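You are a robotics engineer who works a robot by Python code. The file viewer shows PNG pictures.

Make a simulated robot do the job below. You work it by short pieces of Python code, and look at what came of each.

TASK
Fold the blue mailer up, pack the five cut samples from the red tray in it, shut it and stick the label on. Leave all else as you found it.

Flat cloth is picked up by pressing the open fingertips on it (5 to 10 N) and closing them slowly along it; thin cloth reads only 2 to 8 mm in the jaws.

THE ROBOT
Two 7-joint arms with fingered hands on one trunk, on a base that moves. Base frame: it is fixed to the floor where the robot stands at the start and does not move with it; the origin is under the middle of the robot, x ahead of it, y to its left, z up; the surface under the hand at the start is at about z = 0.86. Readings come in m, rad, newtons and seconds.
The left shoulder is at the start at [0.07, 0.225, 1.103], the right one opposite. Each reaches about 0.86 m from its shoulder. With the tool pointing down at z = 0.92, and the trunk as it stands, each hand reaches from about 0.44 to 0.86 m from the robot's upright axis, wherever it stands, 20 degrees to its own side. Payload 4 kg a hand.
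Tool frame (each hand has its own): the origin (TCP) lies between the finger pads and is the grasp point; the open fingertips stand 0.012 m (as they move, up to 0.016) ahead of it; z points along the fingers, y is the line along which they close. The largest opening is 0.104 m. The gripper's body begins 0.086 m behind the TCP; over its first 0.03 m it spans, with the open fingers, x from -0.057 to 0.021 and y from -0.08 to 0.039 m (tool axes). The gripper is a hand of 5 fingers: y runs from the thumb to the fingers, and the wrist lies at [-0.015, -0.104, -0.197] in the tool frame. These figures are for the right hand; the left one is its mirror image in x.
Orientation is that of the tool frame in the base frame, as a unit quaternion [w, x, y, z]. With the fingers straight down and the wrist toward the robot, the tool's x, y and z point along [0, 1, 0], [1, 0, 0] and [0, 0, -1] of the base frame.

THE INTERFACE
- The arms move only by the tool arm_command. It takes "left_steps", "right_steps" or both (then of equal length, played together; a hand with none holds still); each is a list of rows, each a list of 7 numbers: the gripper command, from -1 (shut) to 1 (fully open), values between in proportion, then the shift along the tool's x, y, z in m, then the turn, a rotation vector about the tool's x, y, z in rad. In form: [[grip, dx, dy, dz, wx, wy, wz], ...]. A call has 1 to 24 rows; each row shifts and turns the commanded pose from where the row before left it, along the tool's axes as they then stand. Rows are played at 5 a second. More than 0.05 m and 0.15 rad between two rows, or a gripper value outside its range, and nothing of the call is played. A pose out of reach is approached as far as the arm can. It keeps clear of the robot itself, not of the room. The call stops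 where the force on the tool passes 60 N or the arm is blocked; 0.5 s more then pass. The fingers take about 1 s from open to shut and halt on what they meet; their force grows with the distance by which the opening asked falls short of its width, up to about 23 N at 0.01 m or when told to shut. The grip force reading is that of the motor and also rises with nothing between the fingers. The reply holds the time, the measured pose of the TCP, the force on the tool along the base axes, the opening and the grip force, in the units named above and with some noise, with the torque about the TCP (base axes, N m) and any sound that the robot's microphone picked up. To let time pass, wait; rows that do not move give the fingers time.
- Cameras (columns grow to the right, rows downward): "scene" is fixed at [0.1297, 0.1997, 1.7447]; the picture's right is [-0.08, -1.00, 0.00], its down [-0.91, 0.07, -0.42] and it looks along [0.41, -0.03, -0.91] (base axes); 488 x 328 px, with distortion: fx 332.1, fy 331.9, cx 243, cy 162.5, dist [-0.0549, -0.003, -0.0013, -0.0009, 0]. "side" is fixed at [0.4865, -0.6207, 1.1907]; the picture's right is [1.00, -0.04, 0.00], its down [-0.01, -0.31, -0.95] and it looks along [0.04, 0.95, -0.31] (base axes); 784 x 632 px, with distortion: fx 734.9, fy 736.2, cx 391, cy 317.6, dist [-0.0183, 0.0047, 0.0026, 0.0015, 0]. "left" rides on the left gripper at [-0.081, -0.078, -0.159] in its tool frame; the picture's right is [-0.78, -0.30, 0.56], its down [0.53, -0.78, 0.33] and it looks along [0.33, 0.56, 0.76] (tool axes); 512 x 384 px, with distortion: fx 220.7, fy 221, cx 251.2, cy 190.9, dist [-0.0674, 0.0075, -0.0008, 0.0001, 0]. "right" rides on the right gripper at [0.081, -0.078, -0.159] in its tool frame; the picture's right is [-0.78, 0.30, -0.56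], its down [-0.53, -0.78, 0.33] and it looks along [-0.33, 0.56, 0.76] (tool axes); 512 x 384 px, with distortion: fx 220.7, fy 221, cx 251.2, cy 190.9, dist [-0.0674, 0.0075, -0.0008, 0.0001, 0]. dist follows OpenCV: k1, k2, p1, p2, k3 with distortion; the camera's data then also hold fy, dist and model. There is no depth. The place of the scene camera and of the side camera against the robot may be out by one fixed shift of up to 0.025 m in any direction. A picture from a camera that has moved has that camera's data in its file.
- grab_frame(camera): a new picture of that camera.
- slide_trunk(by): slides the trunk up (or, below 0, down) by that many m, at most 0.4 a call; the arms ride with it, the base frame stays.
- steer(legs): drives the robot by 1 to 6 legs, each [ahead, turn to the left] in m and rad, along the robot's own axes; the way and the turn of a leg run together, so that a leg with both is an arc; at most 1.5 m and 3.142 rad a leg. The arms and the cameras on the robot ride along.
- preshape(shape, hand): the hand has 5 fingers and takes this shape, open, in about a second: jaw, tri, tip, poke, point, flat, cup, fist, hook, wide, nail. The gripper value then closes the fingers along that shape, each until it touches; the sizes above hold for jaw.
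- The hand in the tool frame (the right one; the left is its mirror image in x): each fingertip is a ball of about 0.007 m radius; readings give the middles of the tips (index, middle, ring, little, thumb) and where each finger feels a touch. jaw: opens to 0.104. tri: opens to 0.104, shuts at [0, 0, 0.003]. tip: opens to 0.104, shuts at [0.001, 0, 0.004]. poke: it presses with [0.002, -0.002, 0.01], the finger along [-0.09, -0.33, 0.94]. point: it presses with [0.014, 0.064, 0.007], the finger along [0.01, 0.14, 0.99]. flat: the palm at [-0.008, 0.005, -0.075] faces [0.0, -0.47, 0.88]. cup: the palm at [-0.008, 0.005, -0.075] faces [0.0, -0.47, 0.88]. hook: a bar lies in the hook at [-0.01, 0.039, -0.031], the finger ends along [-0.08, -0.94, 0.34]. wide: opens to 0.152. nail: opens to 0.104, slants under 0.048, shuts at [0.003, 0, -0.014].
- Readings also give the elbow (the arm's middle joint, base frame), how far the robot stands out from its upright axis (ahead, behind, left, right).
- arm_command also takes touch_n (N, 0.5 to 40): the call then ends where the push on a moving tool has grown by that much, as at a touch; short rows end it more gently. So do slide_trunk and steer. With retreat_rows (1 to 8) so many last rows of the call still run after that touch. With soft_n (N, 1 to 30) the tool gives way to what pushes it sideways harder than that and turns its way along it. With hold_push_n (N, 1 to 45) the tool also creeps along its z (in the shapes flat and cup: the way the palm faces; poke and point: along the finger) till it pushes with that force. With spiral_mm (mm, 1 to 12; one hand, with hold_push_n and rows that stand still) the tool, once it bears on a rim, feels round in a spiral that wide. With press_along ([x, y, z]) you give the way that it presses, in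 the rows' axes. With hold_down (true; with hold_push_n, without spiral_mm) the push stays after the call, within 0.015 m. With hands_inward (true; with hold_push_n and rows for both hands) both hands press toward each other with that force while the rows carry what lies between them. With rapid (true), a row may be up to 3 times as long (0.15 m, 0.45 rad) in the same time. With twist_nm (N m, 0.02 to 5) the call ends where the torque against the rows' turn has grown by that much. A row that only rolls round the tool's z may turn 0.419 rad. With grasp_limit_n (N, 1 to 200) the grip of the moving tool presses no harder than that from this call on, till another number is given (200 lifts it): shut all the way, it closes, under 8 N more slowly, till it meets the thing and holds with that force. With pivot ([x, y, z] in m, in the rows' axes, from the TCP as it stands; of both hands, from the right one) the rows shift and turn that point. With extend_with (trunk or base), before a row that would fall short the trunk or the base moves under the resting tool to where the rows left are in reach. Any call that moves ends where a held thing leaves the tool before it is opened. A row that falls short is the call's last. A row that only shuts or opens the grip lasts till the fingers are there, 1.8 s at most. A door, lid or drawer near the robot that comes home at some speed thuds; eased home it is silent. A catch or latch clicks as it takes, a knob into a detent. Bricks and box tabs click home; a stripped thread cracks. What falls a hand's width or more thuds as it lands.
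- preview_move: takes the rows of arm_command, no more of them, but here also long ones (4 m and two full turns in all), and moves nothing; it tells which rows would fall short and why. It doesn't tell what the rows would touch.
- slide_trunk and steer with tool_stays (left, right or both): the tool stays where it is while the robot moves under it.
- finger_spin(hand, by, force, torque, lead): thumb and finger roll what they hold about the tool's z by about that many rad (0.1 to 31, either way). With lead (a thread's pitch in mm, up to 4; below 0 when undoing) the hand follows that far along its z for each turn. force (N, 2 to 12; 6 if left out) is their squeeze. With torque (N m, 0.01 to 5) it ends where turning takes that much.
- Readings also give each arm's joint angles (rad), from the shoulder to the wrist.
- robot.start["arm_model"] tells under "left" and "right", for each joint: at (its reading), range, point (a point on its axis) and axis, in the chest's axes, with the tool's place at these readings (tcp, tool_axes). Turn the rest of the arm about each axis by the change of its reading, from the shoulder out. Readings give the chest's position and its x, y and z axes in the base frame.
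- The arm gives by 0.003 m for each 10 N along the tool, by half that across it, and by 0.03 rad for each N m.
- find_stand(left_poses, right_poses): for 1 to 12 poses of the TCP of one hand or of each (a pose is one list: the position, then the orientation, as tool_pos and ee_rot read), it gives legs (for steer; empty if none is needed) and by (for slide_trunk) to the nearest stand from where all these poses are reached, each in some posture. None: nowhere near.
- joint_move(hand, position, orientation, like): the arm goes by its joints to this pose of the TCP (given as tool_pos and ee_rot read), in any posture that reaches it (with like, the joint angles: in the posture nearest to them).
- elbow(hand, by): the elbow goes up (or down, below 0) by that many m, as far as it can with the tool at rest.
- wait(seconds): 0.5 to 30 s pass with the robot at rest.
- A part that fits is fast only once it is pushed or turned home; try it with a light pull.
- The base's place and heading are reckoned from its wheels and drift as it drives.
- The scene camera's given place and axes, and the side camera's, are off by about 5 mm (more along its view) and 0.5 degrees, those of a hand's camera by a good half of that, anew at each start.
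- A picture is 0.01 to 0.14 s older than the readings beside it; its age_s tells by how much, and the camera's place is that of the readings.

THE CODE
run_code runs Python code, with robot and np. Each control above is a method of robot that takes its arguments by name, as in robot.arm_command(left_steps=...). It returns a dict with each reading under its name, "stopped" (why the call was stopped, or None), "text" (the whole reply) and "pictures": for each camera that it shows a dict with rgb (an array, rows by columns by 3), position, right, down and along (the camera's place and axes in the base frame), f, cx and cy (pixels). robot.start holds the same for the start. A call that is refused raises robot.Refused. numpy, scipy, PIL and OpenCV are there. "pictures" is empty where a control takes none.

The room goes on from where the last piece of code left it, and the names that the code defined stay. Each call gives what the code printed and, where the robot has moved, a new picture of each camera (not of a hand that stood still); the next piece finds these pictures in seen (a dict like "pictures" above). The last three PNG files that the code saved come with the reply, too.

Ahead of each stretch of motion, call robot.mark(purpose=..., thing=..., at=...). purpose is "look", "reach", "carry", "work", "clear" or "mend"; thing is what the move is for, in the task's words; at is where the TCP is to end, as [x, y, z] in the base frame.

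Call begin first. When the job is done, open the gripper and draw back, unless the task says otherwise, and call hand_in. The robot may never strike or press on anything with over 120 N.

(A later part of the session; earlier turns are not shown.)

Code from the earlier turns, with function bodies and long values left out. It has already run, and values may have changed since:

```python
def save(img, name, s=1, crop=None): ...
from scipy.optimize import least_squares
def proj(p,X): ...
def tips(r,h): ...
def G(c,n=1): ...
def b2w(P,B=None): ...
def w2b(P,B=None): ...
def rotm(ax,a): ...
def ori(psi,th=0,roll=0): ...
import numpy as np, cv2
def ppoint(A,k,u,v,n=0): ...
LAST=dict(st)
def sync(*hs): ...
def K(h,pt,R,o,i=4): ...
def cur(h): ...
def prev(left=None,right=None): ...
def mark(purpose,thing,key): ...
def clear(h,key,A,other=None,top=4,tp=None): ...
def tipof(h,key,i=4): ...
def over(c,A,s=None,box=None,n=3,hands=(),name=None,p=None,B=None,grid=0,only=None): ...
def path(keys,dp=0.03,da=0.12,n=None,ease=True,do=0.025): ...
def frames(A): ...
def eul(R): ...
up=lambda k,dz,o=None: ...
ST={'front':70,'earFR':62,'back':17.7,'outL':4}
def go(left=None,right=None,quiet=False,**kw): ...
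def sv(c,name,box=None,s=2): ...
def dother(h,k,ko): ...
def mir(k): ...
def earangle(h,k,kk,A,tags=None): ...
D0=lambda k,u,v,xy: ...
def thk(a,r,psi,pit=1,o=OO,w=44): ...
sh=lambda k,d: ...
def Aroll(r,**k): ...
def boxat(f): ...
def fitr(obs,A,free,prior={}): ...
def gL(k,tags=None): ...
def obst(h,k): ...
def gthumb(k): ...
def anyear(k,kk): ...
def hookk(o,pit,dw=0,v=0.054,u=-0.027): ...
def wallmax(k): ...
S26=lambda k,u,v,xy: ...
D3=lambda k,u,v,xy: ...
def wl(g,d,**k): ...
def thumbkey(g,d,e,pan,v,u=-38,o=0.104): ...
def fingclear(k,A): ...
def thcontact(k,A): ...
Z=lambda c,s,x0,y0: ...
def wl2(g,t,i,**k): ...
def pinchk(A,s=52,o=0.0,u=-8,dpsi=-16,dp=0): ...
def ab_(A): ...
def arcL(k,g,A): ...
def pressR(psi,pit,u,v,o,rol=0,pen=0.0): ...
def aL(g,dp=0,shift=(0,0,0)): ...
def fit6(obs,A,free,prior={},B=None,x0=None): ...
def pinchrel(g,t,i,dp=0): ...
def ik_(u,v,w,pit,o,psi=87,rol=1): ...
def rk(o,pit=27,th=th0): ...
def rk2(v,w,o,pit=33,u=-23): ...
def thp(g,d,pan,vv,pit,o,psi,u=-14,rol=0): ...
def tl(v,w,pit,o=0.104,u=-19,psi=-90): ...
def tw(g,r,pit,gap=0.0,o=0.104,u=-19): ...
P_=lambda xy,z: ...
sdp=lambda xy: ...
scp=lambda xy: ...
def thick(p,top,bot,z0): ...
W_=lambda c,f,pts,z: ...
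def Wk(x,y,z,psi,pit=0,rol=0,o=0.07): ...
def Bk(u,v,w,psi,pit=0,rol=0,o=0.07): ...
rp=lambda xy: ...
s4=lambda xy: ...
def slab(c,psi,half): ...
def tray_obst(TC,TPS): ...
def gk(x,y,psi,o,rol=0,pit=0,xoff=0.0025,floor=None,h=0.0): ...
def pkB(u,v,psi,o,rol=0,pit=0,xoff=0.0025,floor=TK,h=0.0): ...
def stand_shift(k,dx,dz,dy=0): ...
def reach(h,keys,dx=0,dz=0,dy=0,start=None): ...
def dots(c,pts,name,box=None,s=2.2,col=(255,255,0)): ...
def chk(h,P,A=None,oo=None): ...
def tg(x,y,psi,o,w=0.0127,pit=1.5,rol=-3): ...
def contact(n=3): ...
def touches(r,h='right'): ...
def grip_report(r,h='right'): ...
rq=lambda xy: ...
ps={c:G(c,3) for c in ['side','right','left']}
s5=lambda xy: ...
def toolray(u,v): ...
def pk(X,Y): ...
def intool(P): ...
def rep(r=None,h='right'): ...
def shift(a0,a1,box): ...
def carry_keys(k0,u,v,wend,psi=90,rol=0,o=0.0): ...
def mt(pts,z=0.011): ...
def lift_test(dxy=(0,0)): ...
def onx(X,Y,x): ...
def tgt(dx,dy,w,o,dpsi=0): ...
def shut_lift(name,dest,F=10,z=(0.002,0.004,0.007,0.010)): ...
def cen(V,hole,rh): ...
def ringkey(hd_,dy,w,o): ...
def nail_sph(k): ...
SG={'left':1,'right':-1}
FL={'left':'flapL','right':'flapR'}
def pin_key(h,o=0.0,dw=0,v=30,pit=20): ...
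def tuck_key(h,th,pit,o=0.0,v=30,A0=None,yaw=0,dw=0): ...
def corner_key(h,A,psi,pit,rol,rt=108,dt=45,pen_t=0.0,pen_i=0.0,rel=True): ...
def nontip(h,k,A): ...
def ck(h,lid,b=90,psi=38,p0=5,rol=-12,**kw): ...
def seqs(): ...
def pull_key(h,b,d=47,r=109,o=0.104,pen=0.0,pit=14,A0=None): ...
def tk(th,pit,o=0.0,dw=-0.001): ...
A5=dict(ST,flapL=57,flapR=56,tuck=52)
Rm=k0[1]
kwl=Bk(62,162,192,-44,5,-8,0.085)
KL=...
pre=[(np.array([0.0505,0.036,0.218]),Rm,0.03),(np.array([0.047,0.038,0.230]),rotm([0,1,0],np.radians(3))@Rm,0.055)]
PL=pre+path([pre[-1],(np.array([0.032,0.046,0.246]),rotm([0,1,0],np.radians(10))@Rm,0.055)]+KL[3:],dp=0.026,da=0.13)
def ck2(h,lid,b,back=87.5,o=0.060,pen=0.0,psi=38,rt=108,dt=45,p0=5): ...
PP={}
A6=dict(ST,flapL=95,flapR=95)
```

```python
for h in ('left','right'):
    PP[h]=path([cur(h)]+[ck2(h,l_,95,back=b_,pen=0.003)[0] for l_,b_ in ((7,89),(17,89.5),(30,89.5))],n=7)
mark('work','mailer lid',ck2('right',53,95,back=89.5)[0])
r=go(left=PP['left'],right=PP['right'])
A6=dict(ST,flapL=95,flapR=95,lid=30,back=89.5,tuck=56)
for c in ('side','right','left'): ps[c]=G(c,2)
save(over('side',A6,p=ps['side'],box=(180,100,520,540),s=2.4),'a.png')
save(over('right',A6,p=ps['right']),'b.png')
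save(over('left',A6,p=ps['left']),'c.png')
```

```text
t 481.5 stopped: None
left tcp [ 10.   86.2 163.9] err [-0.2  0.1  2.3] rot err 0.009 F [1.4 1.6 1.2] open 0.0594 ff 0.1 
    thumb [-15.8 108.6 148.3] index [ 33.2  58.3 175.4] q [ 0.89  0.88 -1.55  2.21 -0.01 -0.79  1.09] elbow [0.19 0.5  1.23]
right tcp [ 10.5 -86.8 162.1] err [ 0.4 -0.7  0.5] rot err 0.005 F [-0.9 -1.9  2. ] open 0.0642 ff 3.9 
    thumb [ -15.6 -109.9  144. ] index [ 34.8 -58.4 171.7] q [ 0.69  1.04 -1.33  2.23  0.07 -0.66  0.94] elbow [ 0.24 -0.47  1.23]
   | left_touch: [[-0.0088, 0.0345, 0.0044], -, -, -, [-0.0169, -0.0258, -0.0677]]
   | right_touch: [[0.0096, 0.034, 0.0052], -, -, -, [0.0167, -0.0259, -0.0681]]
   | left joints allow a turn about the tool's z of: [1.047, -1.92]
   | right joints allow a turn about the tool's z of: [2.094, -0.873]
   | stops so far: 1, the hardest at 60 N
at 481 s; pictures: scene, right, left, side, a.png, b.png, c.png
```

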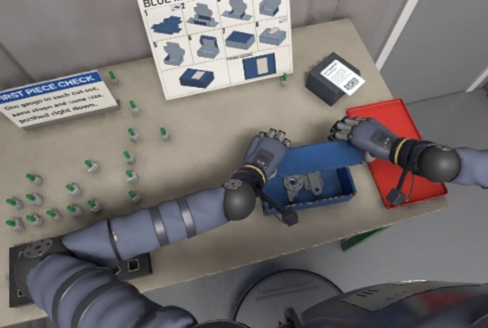

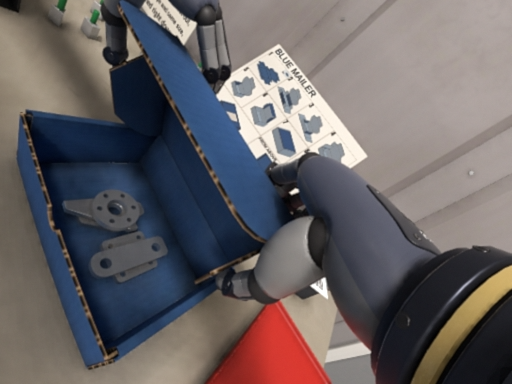

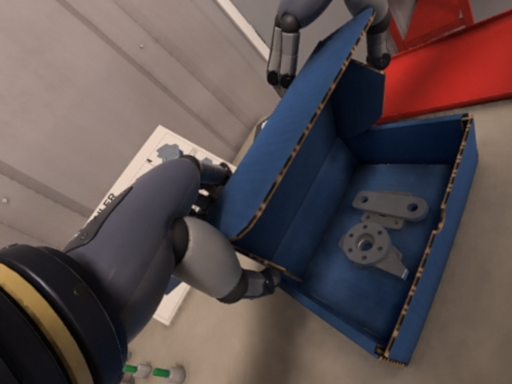

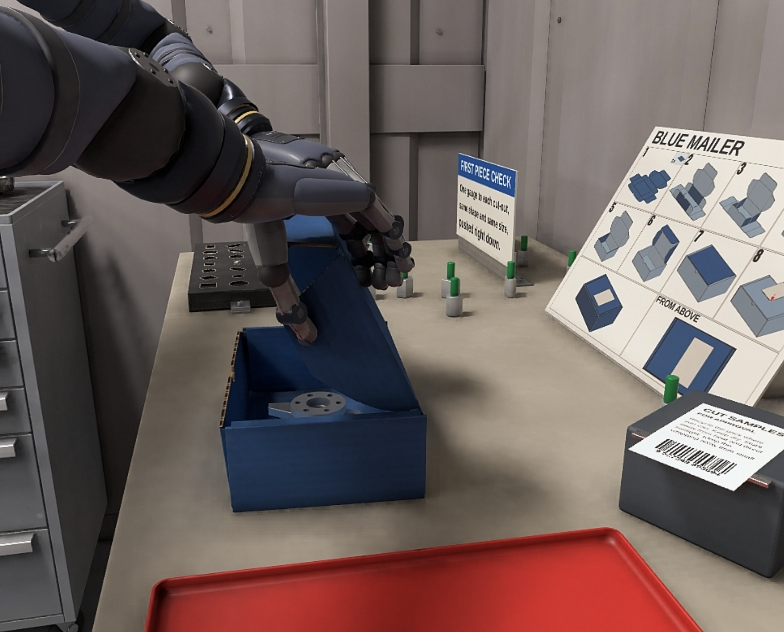

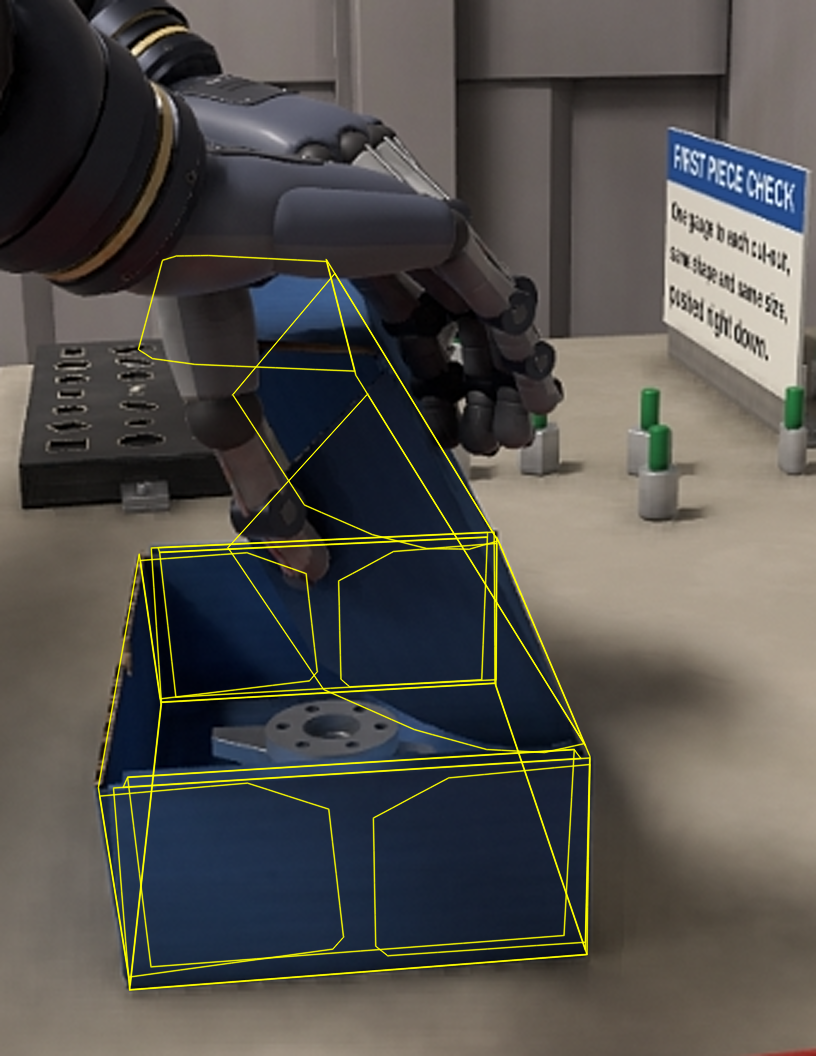

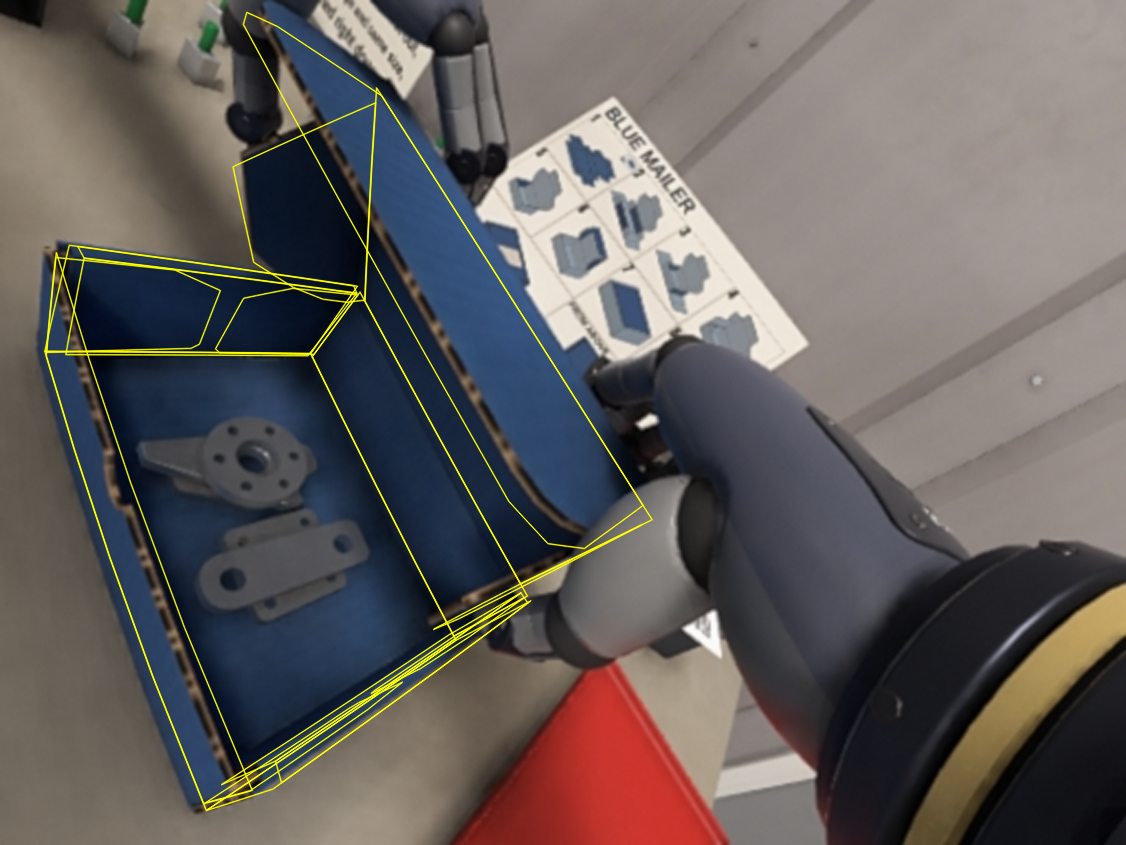

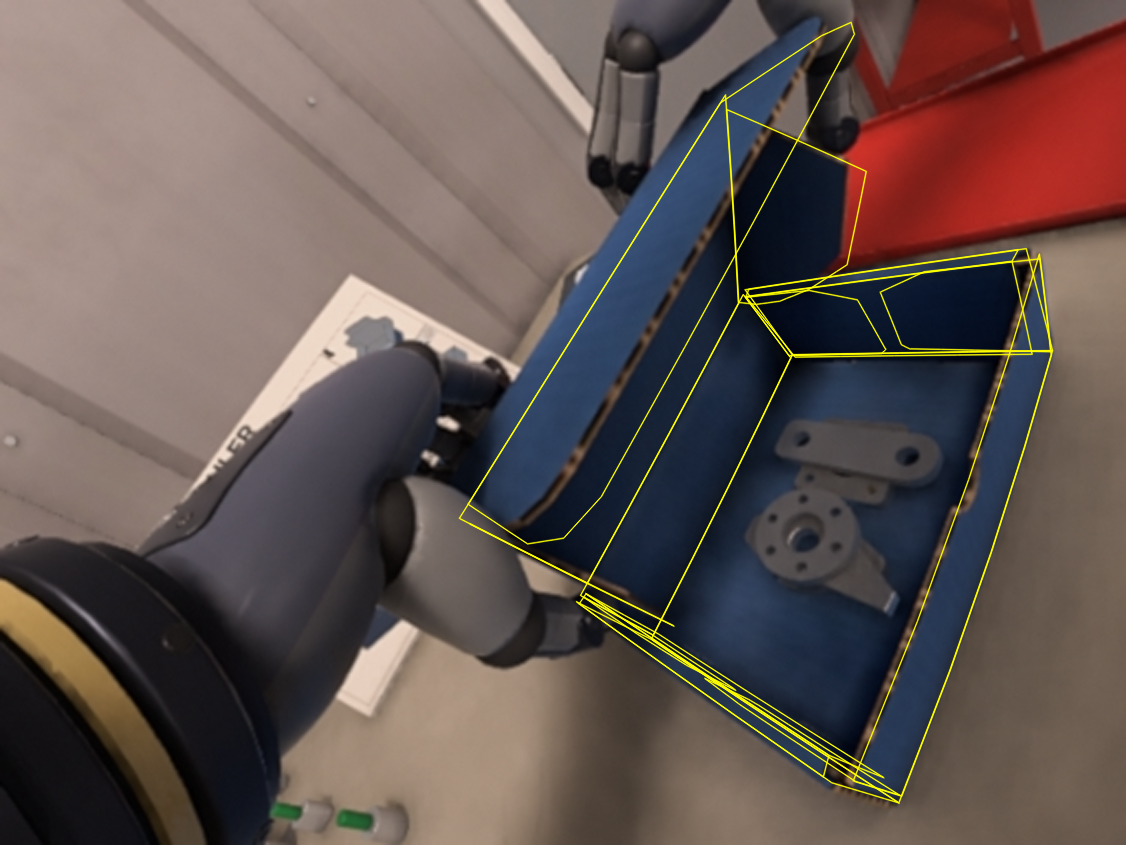

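```python
for h in ('left','right'):
    PP[h]=path([cur(h)]+[ck2(h,l_,b,back=90.5,pen=p_)[0] for l_,b,p_ in ((38,95,0.001),(47,94,0.0),(54,93,0.0))],n=6)
print(clear('left',PP['left'][-1],dict(ST,flapL=93,flapR=93,lid=52,back=91),top=6))
r=go(left=PP['left'],right=PP['right'])
A6=dict(ST,flapL=93,flapR=93,lid=50,back=92,tuck=55)
for c in ('side','right','left'): ps[c]=G(c,2)
save(over('side',A6,p=ps['side'],box=(180,160,520,540),s=2.8),'a.png')
sv('right','b.png',(0,0,330,384),2.8)
sv('left','c.png',(182,0,512,384),2.8)
```

```text
lid/index3 -2 flapL/thumb3 0 flapL/thumb2 6 lid/index2 6 tuck/thumb1 8 topL/thumb3 13
t 483.2 stopped: None
left tcp [-18.2  91.6 123.9] err [0.8 0.9 0.9] rot err 0.010 F [-0.5  1.5  2.2] open 0.0511 ff 0.5 
    thumb [-35.6 112.7 101.8] index [ -1.1  65.5 138.2] q [ 0.51  0.87 -1.51  2.14 -0.85 -0.78  1.34] elbow [0.13 0.48 1.17]
right tcp [-18.6 -90.9 122.5] err [ 0.5 -0.2 -0.5] rot err 0.005 F [-0.6 -0.5 -0.5] open 0.0534 ff 0.6 
    thumb [ -36.7 -112.3   98.9] index [ -1.2 -63.2 138. ] q [ 0.2   0.99 -1.15  2.16 -0.9  -0.58  1.32] elbow [ 0.17 -0.47  1.17]
   | left_touch: [[-0.009, 0.029, 0.0049], -, -, -, [-0.0054, -0.0294, 0.0039]]
   | right_touch: [-, -, -, -, [0.0053, -0.031, 0.0043]]
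   | left joints allow a turn about the tool's z of: [1.571, -2.618]
   | right joints allow a turn about the tool's z of: [2.443, -1.396]
   | stops so far: 1, the hardest at 60 N
at 483 s; pictures: scene, right, left, side, a.png, b.png, c.png
```

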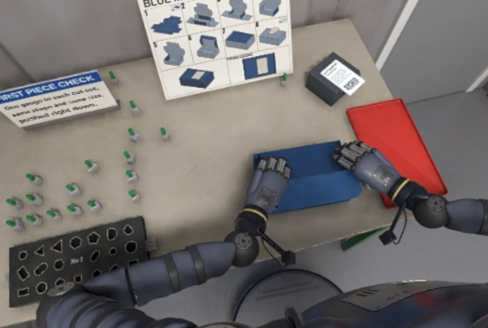

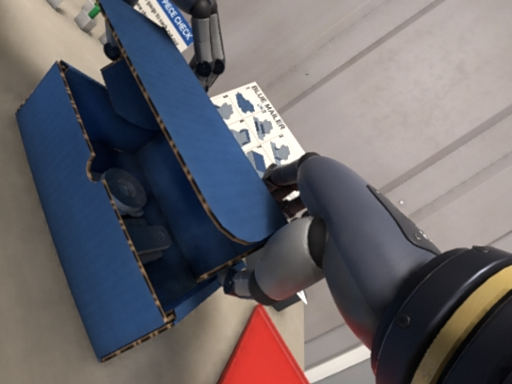

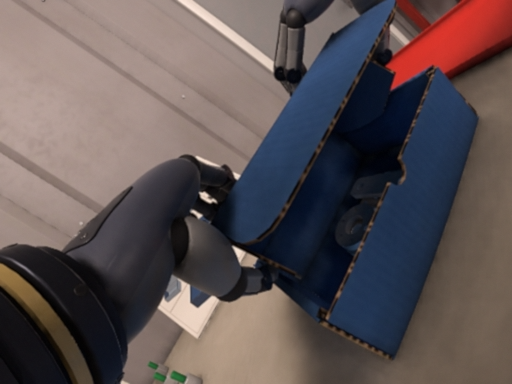

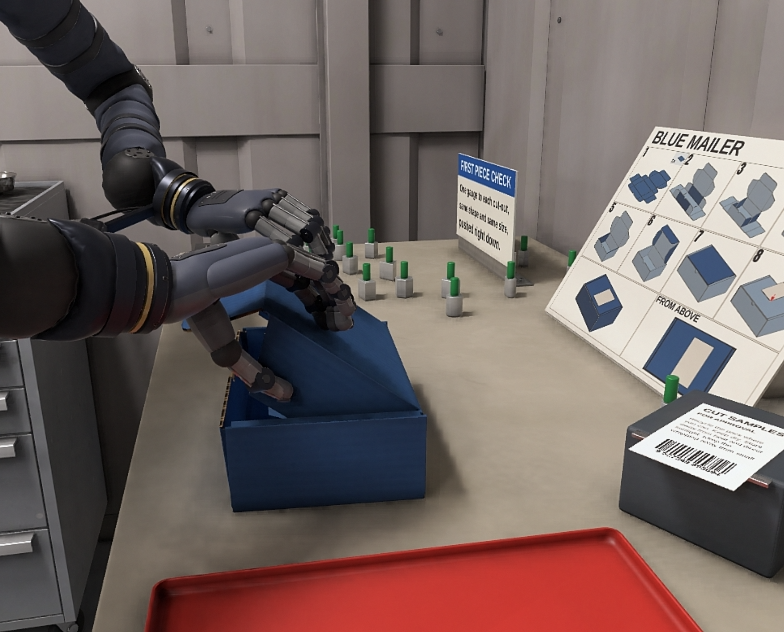

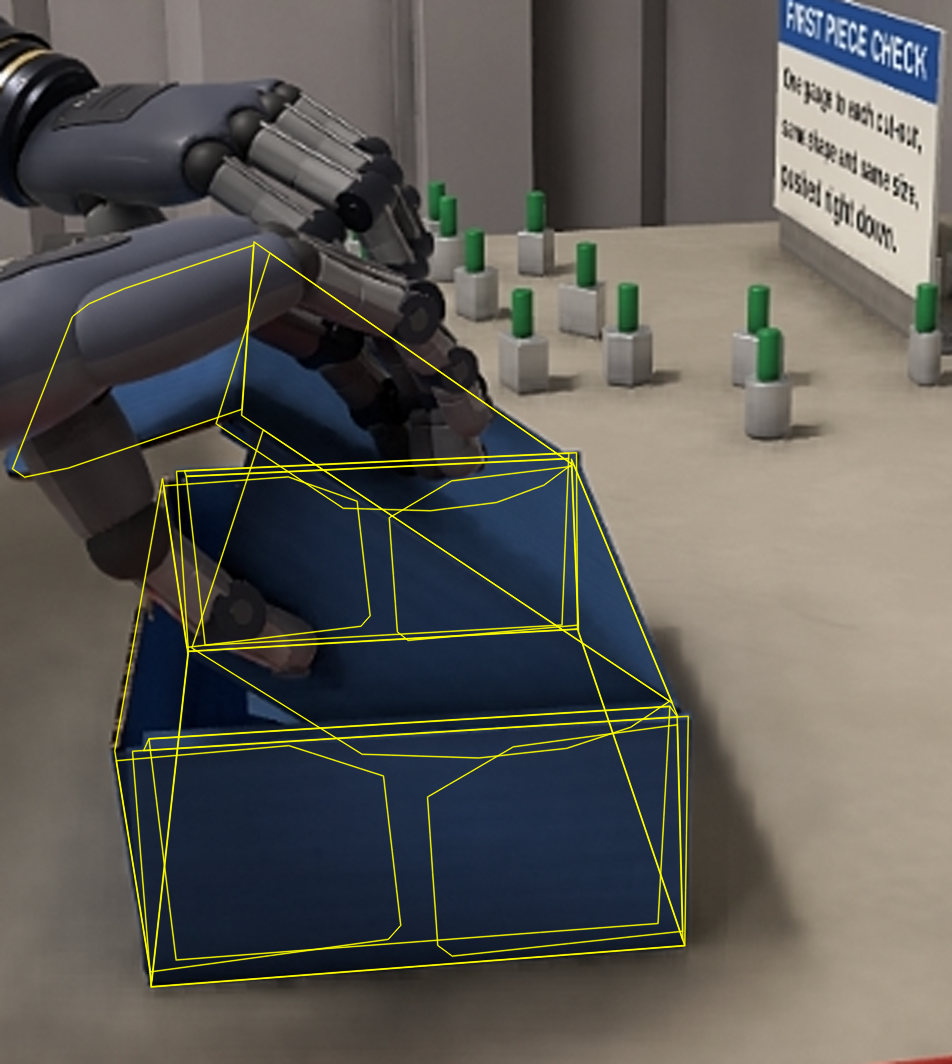

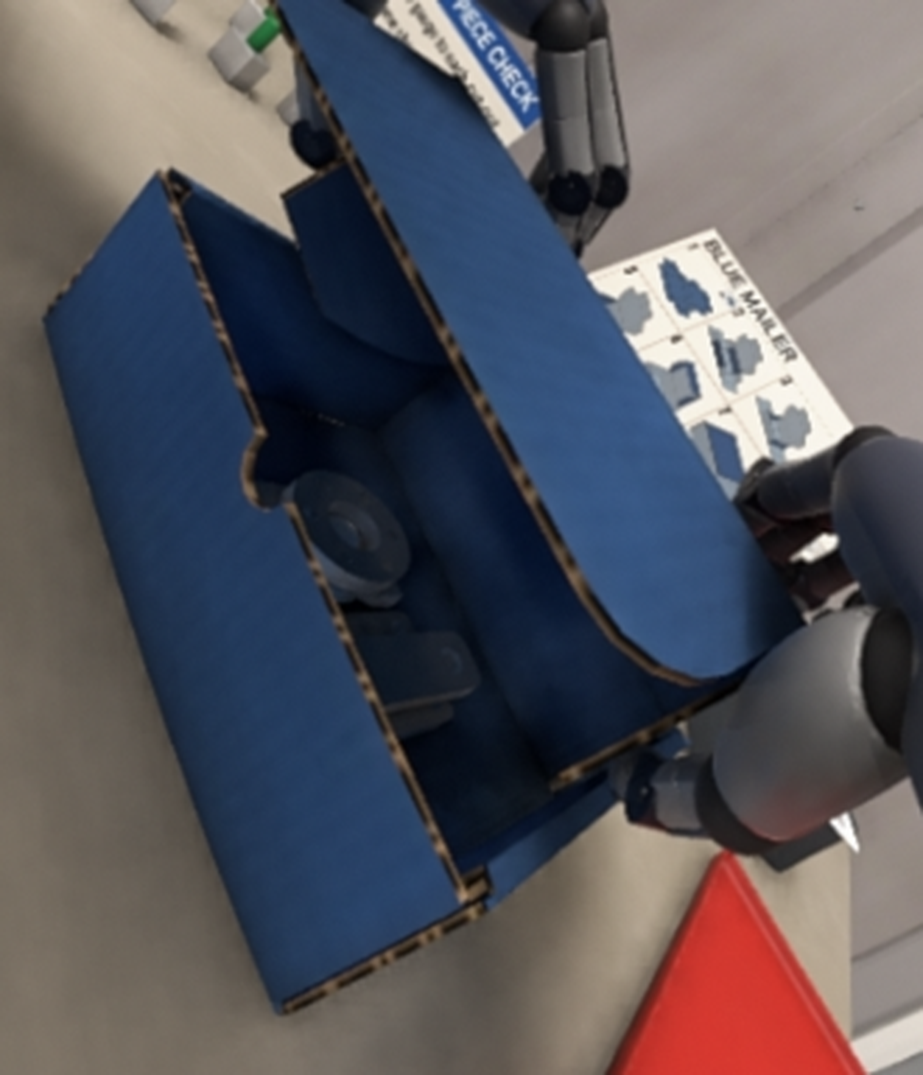

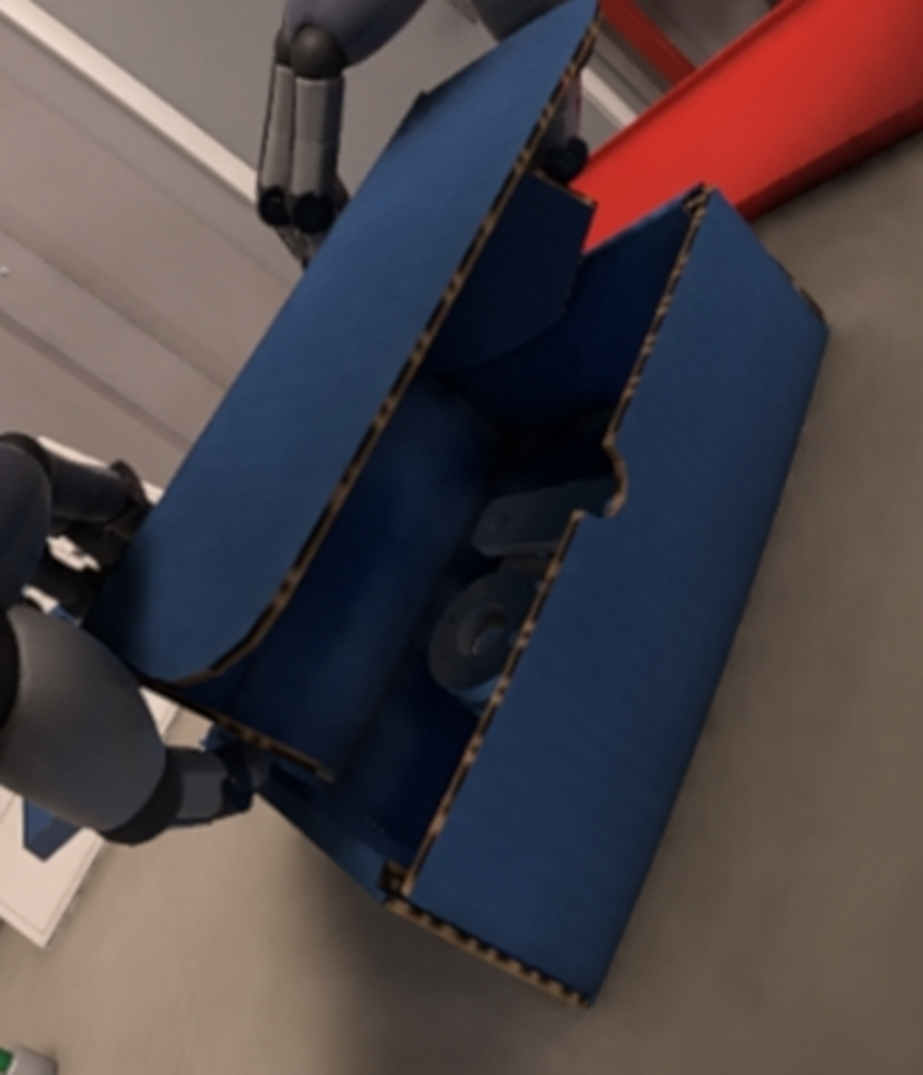

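```python
from scipy.optimize import fsolve
ST.update(back=92,lid=50,flapL=88,flapR=88,tuck=55)
def tuckpinch(phi,th,L=40,r=107,v=-14,psi=12,gt=0.0,gi=0.0,do=0.0):
    A=dict(ST,lid=180-ST['back']-phi,tuck=th); Fm=frames(A)
    T=ppoint(A,'tuck',299+L,v)-Fm['tuck'][0][:,2]*(0.0084+gt); I=ppoint(A,'lid',150+r,0)-Fm['lid'][0][:,2]*(0.0084+gi)
    def key(x): return K('right',T,rotm([0,1,0],-np.radians(x[0]))@ori(psi),x[1]/1e3,4)
    x=fsolve(lambda x:((tipof('right',key(x),0)-I)*1e3)[[0,2]],[0,60]); k=key(x)
    return (k[0],k[1],k[2]+do),A
for phi,th in ((38,55),(37,70),(36,85),(35,100),(34,112),(26,112),(20,112),(17,110)):
    k,A=tuckpinch(phi,th); e=ppoint(A,'tuck',366,0)
    print(phi,th,np.round(k[0]*1e3),eul(k[1]),'%.3f'%k[2],'edge',np.round(e[[0,2]]*1e3),clear('right',k,A,top=5),'| L %.0f'%(dother('right',k,cur('left'))[0]*1e3),dother('right',k,cur('left'))[1])
print(ppoint(ST,'front',-150,0))
```

```text
38 55 [-43.  -5. 157.] [ 11.8 -10.2   2.2] 0.070 edge [-107.  147.] lid/middle3 -0 tuck/thumb3 -0 lid/index2 16 tuck/thumb2 21 flapR/little3 67 | L 34 index2-index2
37 70 [-44.  -6. 150.] [12.  -2.1  0.4] 0.066 edge [-101.  128.] tuck/thumb3 -0 lid/index3 0 lid/index2 15 tuck/thumb2 20 flapR/little3 66 | L 34 index2-index2
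36 85 [-43.  -6. 144.] [11.9  6.1 -1.3] 0.061 edge [-90. 111.] tuck/thumb3 0 lid/index3 0 lid/index2 15 tuck/thumb2 19 front/thumb3 54 | L 34 index2-index2
35 100 [-40.  -7. 138.] [11.6 14.2 -3. ] 0.054 edge [-76.  99.] lid/index3 0 tuck/thumb3 0 lid/index2 14 tuck/thumb2 18 front/thumb3 43 | L 34 index1-index1
34 112 [-38.  -8. 134.] [11.2 20.9 -4.3] 0.048 edge [-63.  92.] tuck/thumb3 -0 lid/index3 0 lid/index2 14 tuck/thumb2 17 front/thumb3 38 | L 34 index1-index1
26 112 [-45.  -8. 118.] [10.5 28.8 -5.9] 0.048 edge [-64.  73.] tuck/thumb3 -0 lid/index3 0 lid/index2 14 tuck/thumb2 17 front/thumb3 18 | L 14 cam-cam
20 112 [-49.  -8. 105.] [ 9.8 34.8 -6.9] 0.048 edge [-63.  58.] lid/index3 -0 tuck/thumb3 0 front/thumb3 6 lid/index2 14 front/thumb2 16 | L 5 cam-cam
17 110 [-51.  -7.  98.] [ 9.6 36.8 -7.3] 0.049 edge [-65.  51.] front/thumb3 -1 tuck/thumb3 -0 lid/index3 -0 front/thumb2 10 lid/index2 14 | L 7 cam-cam
[-0.0821  0.      0.0742]
at 483 s; pictures: none, as the robot has not moved
```

```python
def thumbkey(phi,th,pit,o,L=40,v=-14,psi=12,gt=0.0):
    A=dict(ST,lid=180-ST['back']-phi,tuck=th); Fm=frames(A)
    T=ppoint(A,'tuck',299+L,v)-Fm['tuck'][0][:,2]*(0.0084+gt)
    return K('right',T,rotm([0,1,0],-np.radians(pit))@ori(psi),o,4),A
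k0=cur('right'); print(np.round(k0[0]*1e3),eul(k0[1]),k0[2])
ks=thumbkey(38,55,6,0.062,gt=0.010)[0]
KR=[k0,(k0[0]+[-0.001,-0.016,0.016],k0[1],0.070),Bk(-28,-108,178,28,22,8,0.066),Bk(-42,-62,196,17,10,2,0.062),up(ks,0.002)]
PR=path(KR,dp=0.024); 
PF=path([PR[-1],thumbkey(38,57,6,0.062)[0],thumbkey(37.5,72,6,0.062)[0],tuckpinch(36.5,87,gi=-0.001)[0][:2]+(0.062,)],dp=0.010)
for k in PR+PF: print(np.round(k[0]*1e3),eul(k[1]),'%.3f'%k[2],clear('right',k,ST,other=cur('left'),top=3))
prev(right=PR+PF)
```

```text
[-19. -91. 123.] [ 36.4  36.2 -16.7] 0.060000000000000005
[-19. -99. 130.] [ 36.4  36.2 -16.7] 0.066 lid/index3 5 flapR/thumb3 6 flapR/thumb2 12
[ -21. -107.  148.] [ 36.3  35.1 -14.5] 0.070 flapR/thumb3 15 lid/index3 20 flapR/thumb2 23
[ -22. -108.  157.] [35.7 32.1 -8.7] 0.069 flapR/thumb3 14 flapR/thumb2 26 lid/index3 26
[ -23. -108.  162.] [34.5 29.1 -3. ] 0.068 flapR/thumb3 13 tuck/thumb3 25 lid/thumb3 25
[ -25. -108.  168.] [32.7 26.   2.4] 0.068 flapR/thumb3 14 tuck/thumb3 21 lid/thumb3 21
[ -27. -108.  175.] [29.5 22.8  7.3] 0.067 tuck/thumb3 16 lid/thumb3 17 flapR/thumb3 17
[ -32. -100.  186.] [24.2 18.8  7. ] 0.065 tuck/thumb3 8 lid/thumb3 17 flapR/thumb3 23
[-37. -82. 193.] [20.2 13.9  4.4] 0.063 tuck/thumb3 13 lid/thumb3 25 flapR/thumb3 34
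[-42. -60. 196.] [16.7  9.8  1.8] 0.062 tuck/thumb3 21 lid/thumb3 34 tuck/thumb2 43
[-46. -38. 193.] [14.2  7.4  0.2] 0.062 tuck/thumb3 21 lid/index3 34 tuck/thumb2 43
[-49. -16. 185.] [12.5  6.1 -1. ] 0.062 tuck/thumb3 16 lid/index3 26 tuck/thumb2 37
[-50.  -6. 180.] [11.9  5.9 -1.2] 0.062 tuck/thumb3 11 lid/index3 21 tuck/thumb2 33
[-49.  -6. 176.] [11.9  5.9 -1.2] 0.062 tuck/thumb3 7 lid/index3 18 tuck/thumb2 28
[-47.  -6. 167.] [11.9  5.9 -1.2] 0.062 tuck/thumb3 -2 lid/index3 12 tuck/thumb2 19
[-45.  -6. 157.] [11.9  5.9 -1.2] 0.062 tuck/thumb3 -8 lid/index3 6 tuck/thumb2 10
[-43.  -6. 148.] [11.9  5.9 -1.3] 0.062 tuck/thumb3 -8 lid/index3 -0 tuck/thumb2 0
[-42.  -6. 144.] [11.9  6.  -1.3] 0.062 tuck/thumb3 -9 tuck/thumb2 -4 lid/index3 -3
every row is in reach
right fingertips at the last pose, as now bent (base frame): [[0.428, 0.03, 1.004], [0.43, 0.013, 1.004], [0.432, -0.003, 1.008], [0.437, -0.017, 1.02], [0.362, 0.003, 0.998]]
at 483 s; pictures: scene, side
```

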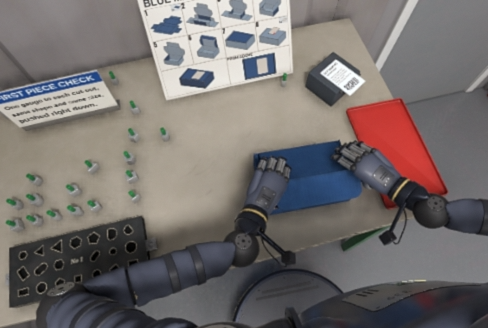

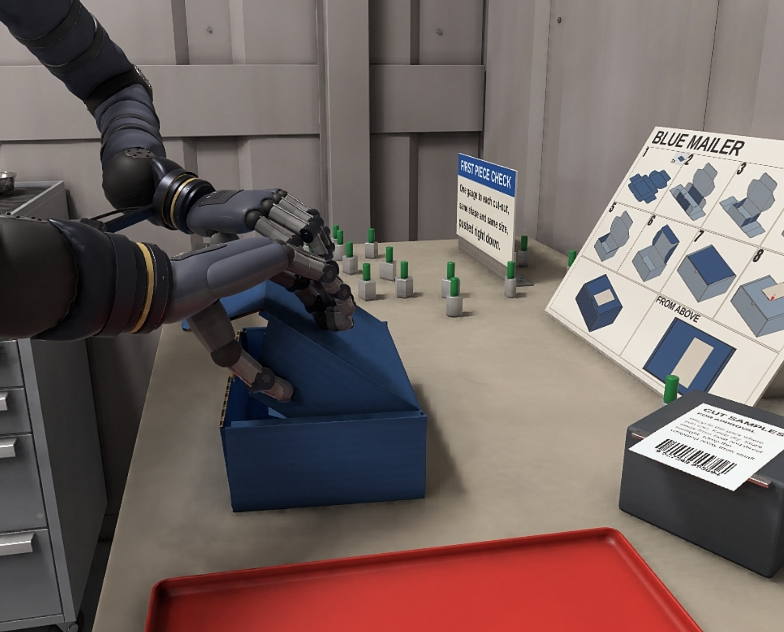

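```python
KR=[k0,(k0[0]+[-0.001,-0.016,0.016],k0[1],0.070),Bk(-28,-112,178,28,22,-10,0.066),Bk(-42,-62,196,17,10,-3,0.062),up(ks,0.002)]
PR=path(KR,dp=0.024)
PF=path([PR[-1],thumbkey(38,57,6,0.062)[0],thumbkey(37.5,72,6,0.062)[0],tuckpinch(36.5,87,gi=-0.001)[0][:2]+(0.062,)],dp=0.010)
print(len(PR),[clear('right',k,ST,top=1) for k in PR])
kl=cur('left'); PL=[sh(kl,(0,3,0)),sh(kl,(0,6,0))]
mark('reach','mailer tuck',PR[-1])
r=go(left=PL,right=PR,quiet=True)
mark('work','mailer tuck',PF[-1])
r=go(right=PF); rep(); print(r['left_contact_force'])
A6=dict(ST,lid=51.5,tuck=87)
for c in ('side','right','left'): ps[c]=G(c,2)
save(over('side',A6,p=ps['side'],box=(150,160,490,540),s=2.8),'a.png')
save(over('right',A6,p=ps['right']),'b.png')
```

```text
11 ['lid/index3 5', 'flapR/thumb3 17', 'flapR/thumb3 18', 'flapR/thumb3 20', 'lid/thumb3 21', 'tuck/thumb3 13', 'tuck/thumb3 15', 'tuck/thumb3 21', 'tuck/thumb3 21', 'tuck/thumb3 15', 'tuck/thumb3 11']
t 487.4 stopped: None
right tcp [-42.4  -4.3 144. ] err [-0.5  2.1  0.3] rot err 0.006 F [-1.1  0.3  2.7] open 0.0635 ff 0.1 
    thumb [-82.9 -11.8 136.9] index [ -7.1   9.3 144. ] q [ 0.53  0.5  -1.24  2.25 -0.01 -1.6   1.12] elbow [ 0.26 -0.33  1.11]
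   | right_touch: [-, -, -, -, [0.0, -0.0367, 0.0084]]
   | right joints allow a turn about the tool's z of: [1.047, -4.712]
   | stops so far: 1, the hardest at 60 N
TCP [-42.4  -4.3 144. ] open 0.0635 ff 0.1 F [-1.1, 0.2, 2.7] mean None None
  i tip [ 6.  37.2  3.6] w144.0
  t tip [  1.2 -41.6   3. ] w136.9 touch [  0.  -36.7   8.4] w132.0 ang 41 r7.4
[0.0, 0.5, -0.4]
at 487 s; pictures: scene, right, left, side, a.png, b.png
```

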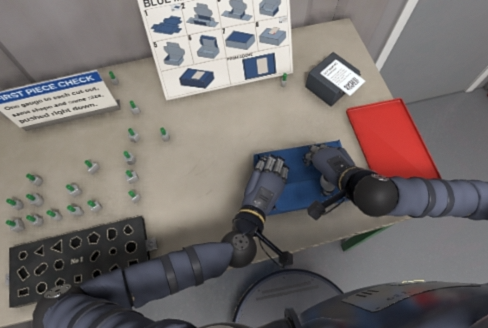

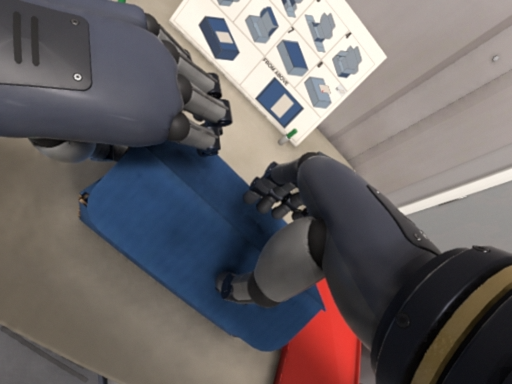

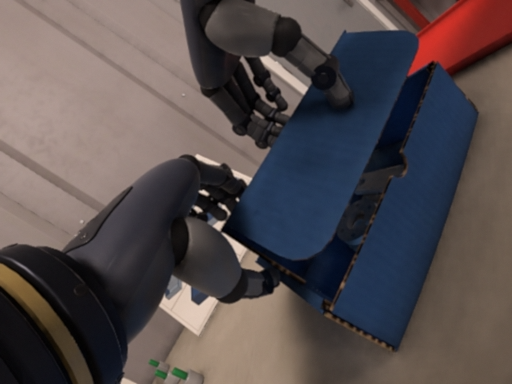

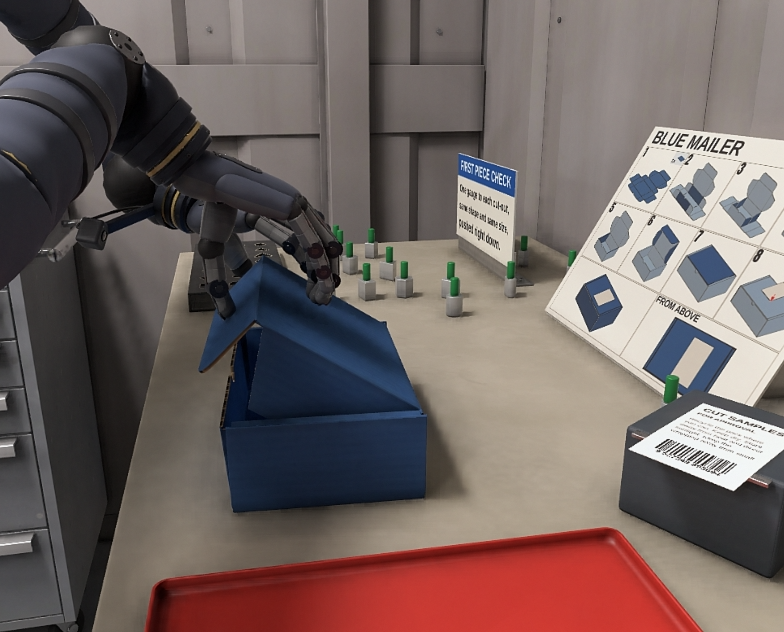

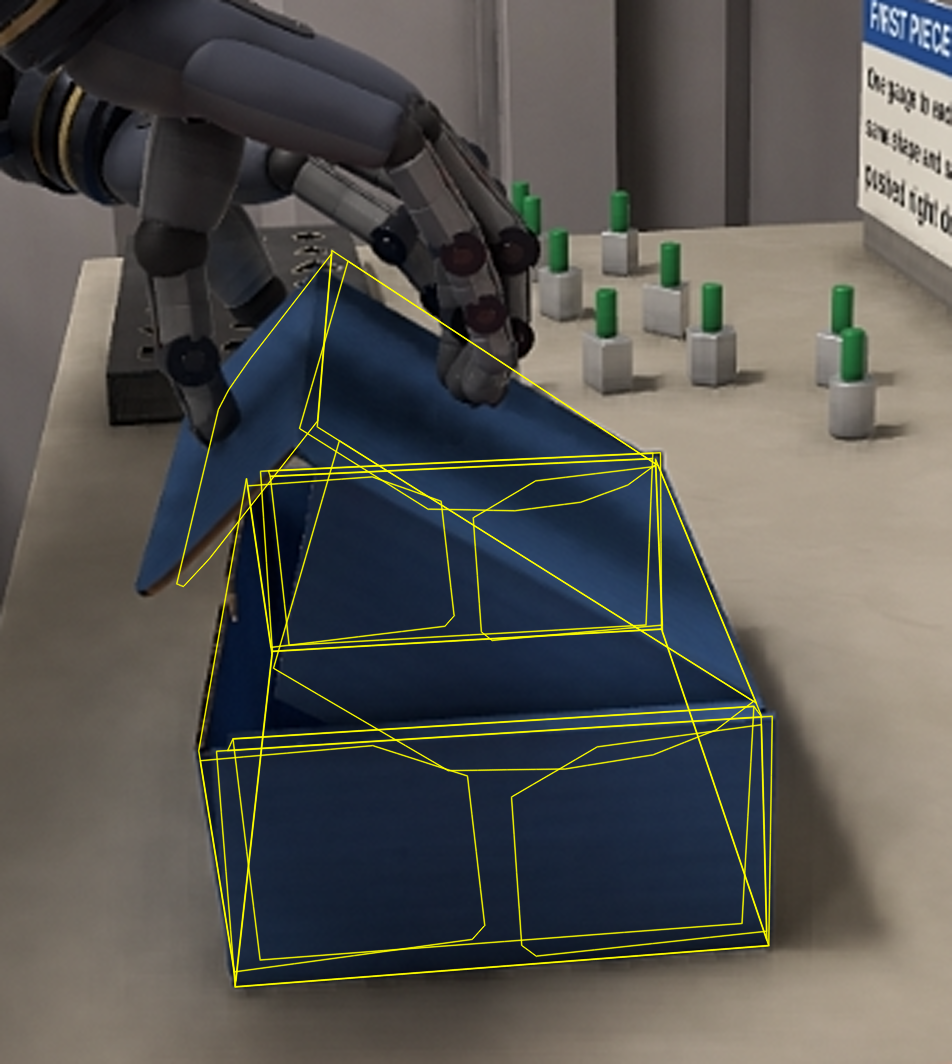

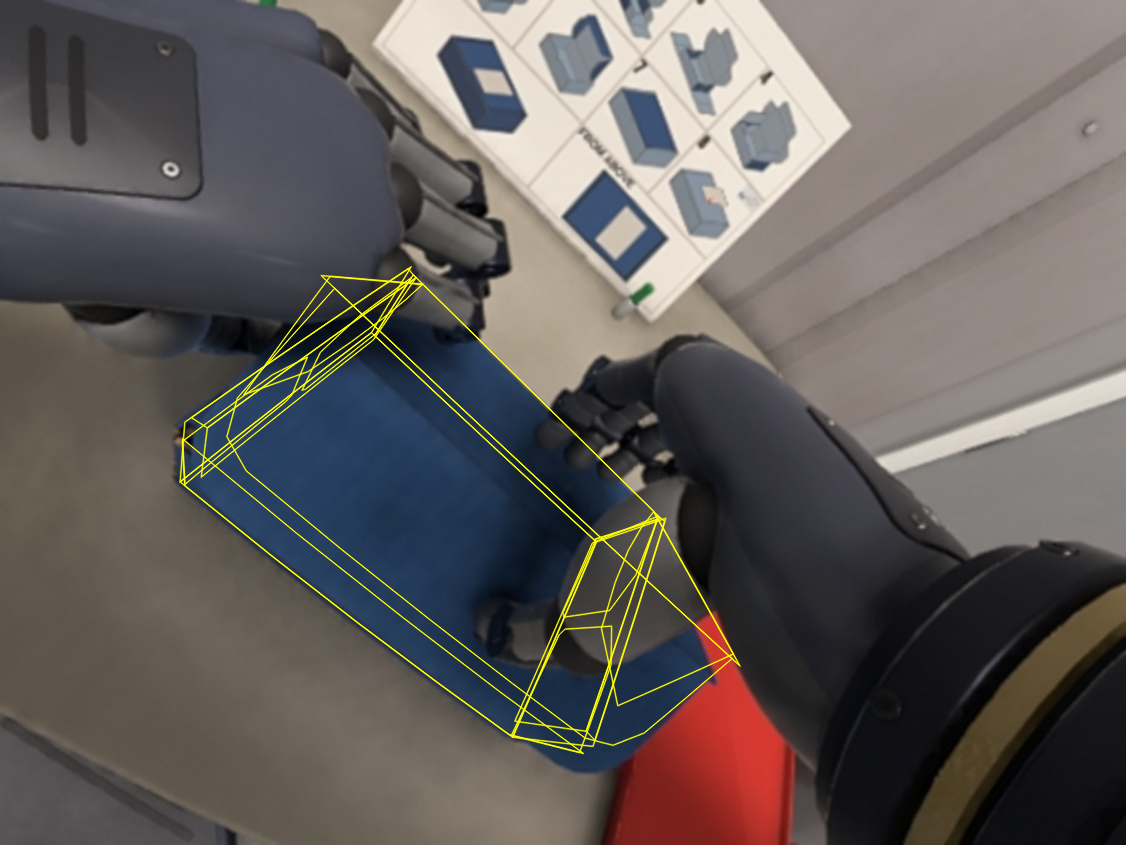

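```python
def fitlid(picks,A0,free=('lid','tuck'),c='side'):
    def rs(x):
        A=dict(A0); A.update(dict(zip(free,x)))
        return np.concatenate([proj(ps[c],b2w(ppoint(A,k,u,v)))[0]-np.array(uv) for k,u,v,uv in picks])
    s=least_squares(rs,[A0[k] for k in free]); A=dict(A0); A.update(dict(zip(free,map(float,s.x)))); print({k:round(A[k],1) for k in free},'phi %.1f'%(180-A['back']-A['lid']),np.round(s.fun,1)); return A
z2=lambda X,Y:((X+0.5)/2.8-0.5+150,(Y+0.5)/2.8-0.5+160)
A6=fitlid([('lid',299,-107,z2(297,456)),('lid',299,107,z2(327,266)),('tuck',363,-92,z2(141,592))],ST)
save(over('side',A6,p=ps['side'],box=(150,160,490,540),s=2.8),'a.png')
Fm=frames(A6); T=w2b(tips(LAST,'right')); 
for i,p_ in ((4,'tuck'),(0,'lid'),(1,'lid')):
    R_,t_=Fm[p_]; print(p_,np.round(R_.T@(T[i]-t_)*1e3,1))
```

```text
{'lid': 54.7, 'tuck': 76.4} phi 33.3 [ 1.1 -1.5 -2.8  1.  -0.1  0.1]
tuck [336.  -11.8  -7. ]
lid [256.4   9.3 -12. ]
lid [253.1  -7.3 -14.3]
at 487 s; pictures: a.png
```

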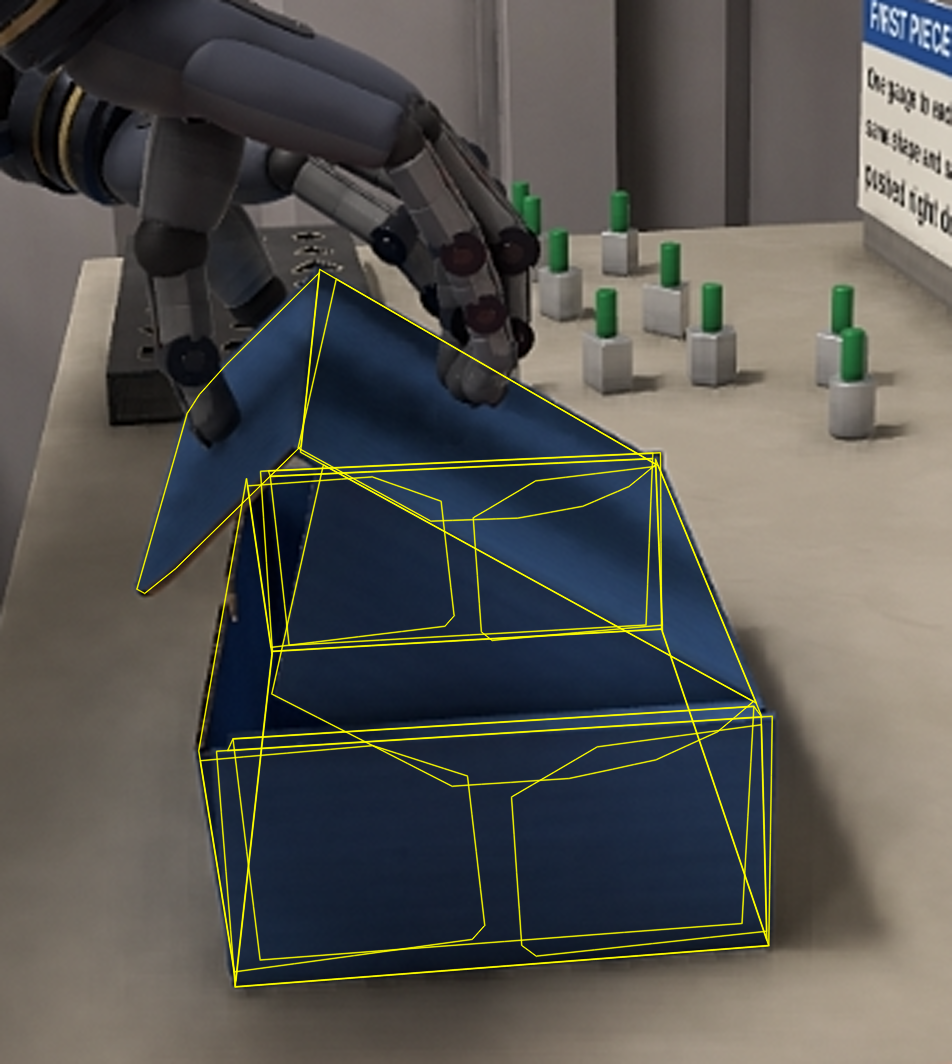

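```python
ST.update(lid=54.7,tuck=76.4)
kw=dict(L=37.5,r=106,v=-0.012*1e3)
KF=[cur('right'),tuckpinch(33,87,gi=-0.001,gt=-0.002,**kw)[0],tuckpinch(32.5,100,gi=-0.001,gt=-0.002,do=-0.001,**kw)[0],tuckpinch(32,112,gi=-0.001,gt=-0.002,do=-0.003,**kw)[0]]
PF=path(KF,n=7)
kl=cur('left'); kpark=Bk(-14,168,186,-44,24,0,0.05)
PL=path([kl,sh(kl,(0,16,18)),kpark],n=7)
for a,b in zip(PL,PF): print(np.round(b[0]*1e3),eul(b[1]),'%.4f'%b[2],'|',clear('left',a,ST,other=b,top=2))
mark('work','mailer tuck',PF[-1])
r=go(left=PL,right=PF); rep()
for c in ('side','left'): ps[c]=G(c,2)
A6=dict(ST,lid=56,tuck=112)
save(over('side',A6,p=ps['side'],box=(150,160,490,540),s=2.8),'a.png')
save(over('left',A6,p=ps['left']),'b.png')
```

```text
[-43.  -5. 140.] [11.9  7.2 -1.5] 0.0593 | flapL/thumb3 10 lid/index3 12
[-44.  -5. 136.] [11.8  9.6 -2. ] 0.0554 | lid/index3 25 flapL/thumb3 25
[-43.  -5. 134.] [11.7 12.  -2.5] 0.0529 | lid/index3 37 flapL/index3 39
[-42.  -5. 133.] [11.6 14.5 -3. ] 0.0505 | lid/index3 47 flapL/index3 48
[-40.  -5. 132.] [11.5 16.9 -3.5] 0.0474 | lid/index3 55 flapL/index3 56
[-39.  -6. 131.] [11.3 19.3 -4. ] 0.0440 | lid/index3 61 flapL/index3 62
[-39.  -6. 130.] [11.2 20.5 -4.3] 0.0421 | lid/index3 63 flapL/index3 64
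t 489.3 stopped: None
left tcp [-13.6 169.8 187. ] err [0.4 1.8 1. ] rot err 0.004 F [0.  0.2 0.2] open 0.0494 ff 0.1 
    thumb [-34.7 189.2 170.8] index [  4.4 143.8 195.8] q [ 0.94  1.25 -1.6   2.28  0.01 -0.37  1.13] elbow [0.11 0.55 1.29]
right tcp [-40.2  -5.6 130.2] err [-1.5  0.3 -0. ] rot err 0.005 F [-3.1 -0.9  2.3] open 0.0454 ff 4.9 
    thumb [-65.5 -11.6 116.8] index [-13.3   6.7 136.4] q [ 0.46  0.53 -1.4   2.22 -0.42 -1.49  1.23] elbow [ 0.24 -0.35  1.11]
   | right_touch: [[0.0069, 0.0261, 0.0077], -, -, -, [-0.001, -0.0257, 0.0085]]
   | left joints allow a turn about the tool's z of: [4.887, -2.269]
   | right joints allow a turn about the tool's z of: [1.396, -4.712]
   | stops so far: 1, the hardest at 60 N
TCP [-40.2  -5.6 130.2] open 0.0454 ff 4.9 F [-3.0, -1.2, 2.3] mean None None
  i tip [ 6.4 29.2  3.8] w136.4 touch [ 6.9 26.1  7.7] w131.6 ang 72 r5.0
  t tip [ -0.1 -29.1   3.5] w116.8 touch [ -1.  -25.7   8.5] w113.3 ang 34 r6.1
at 490 s; pictures: scene, right, left, side, a.png, b.png
```

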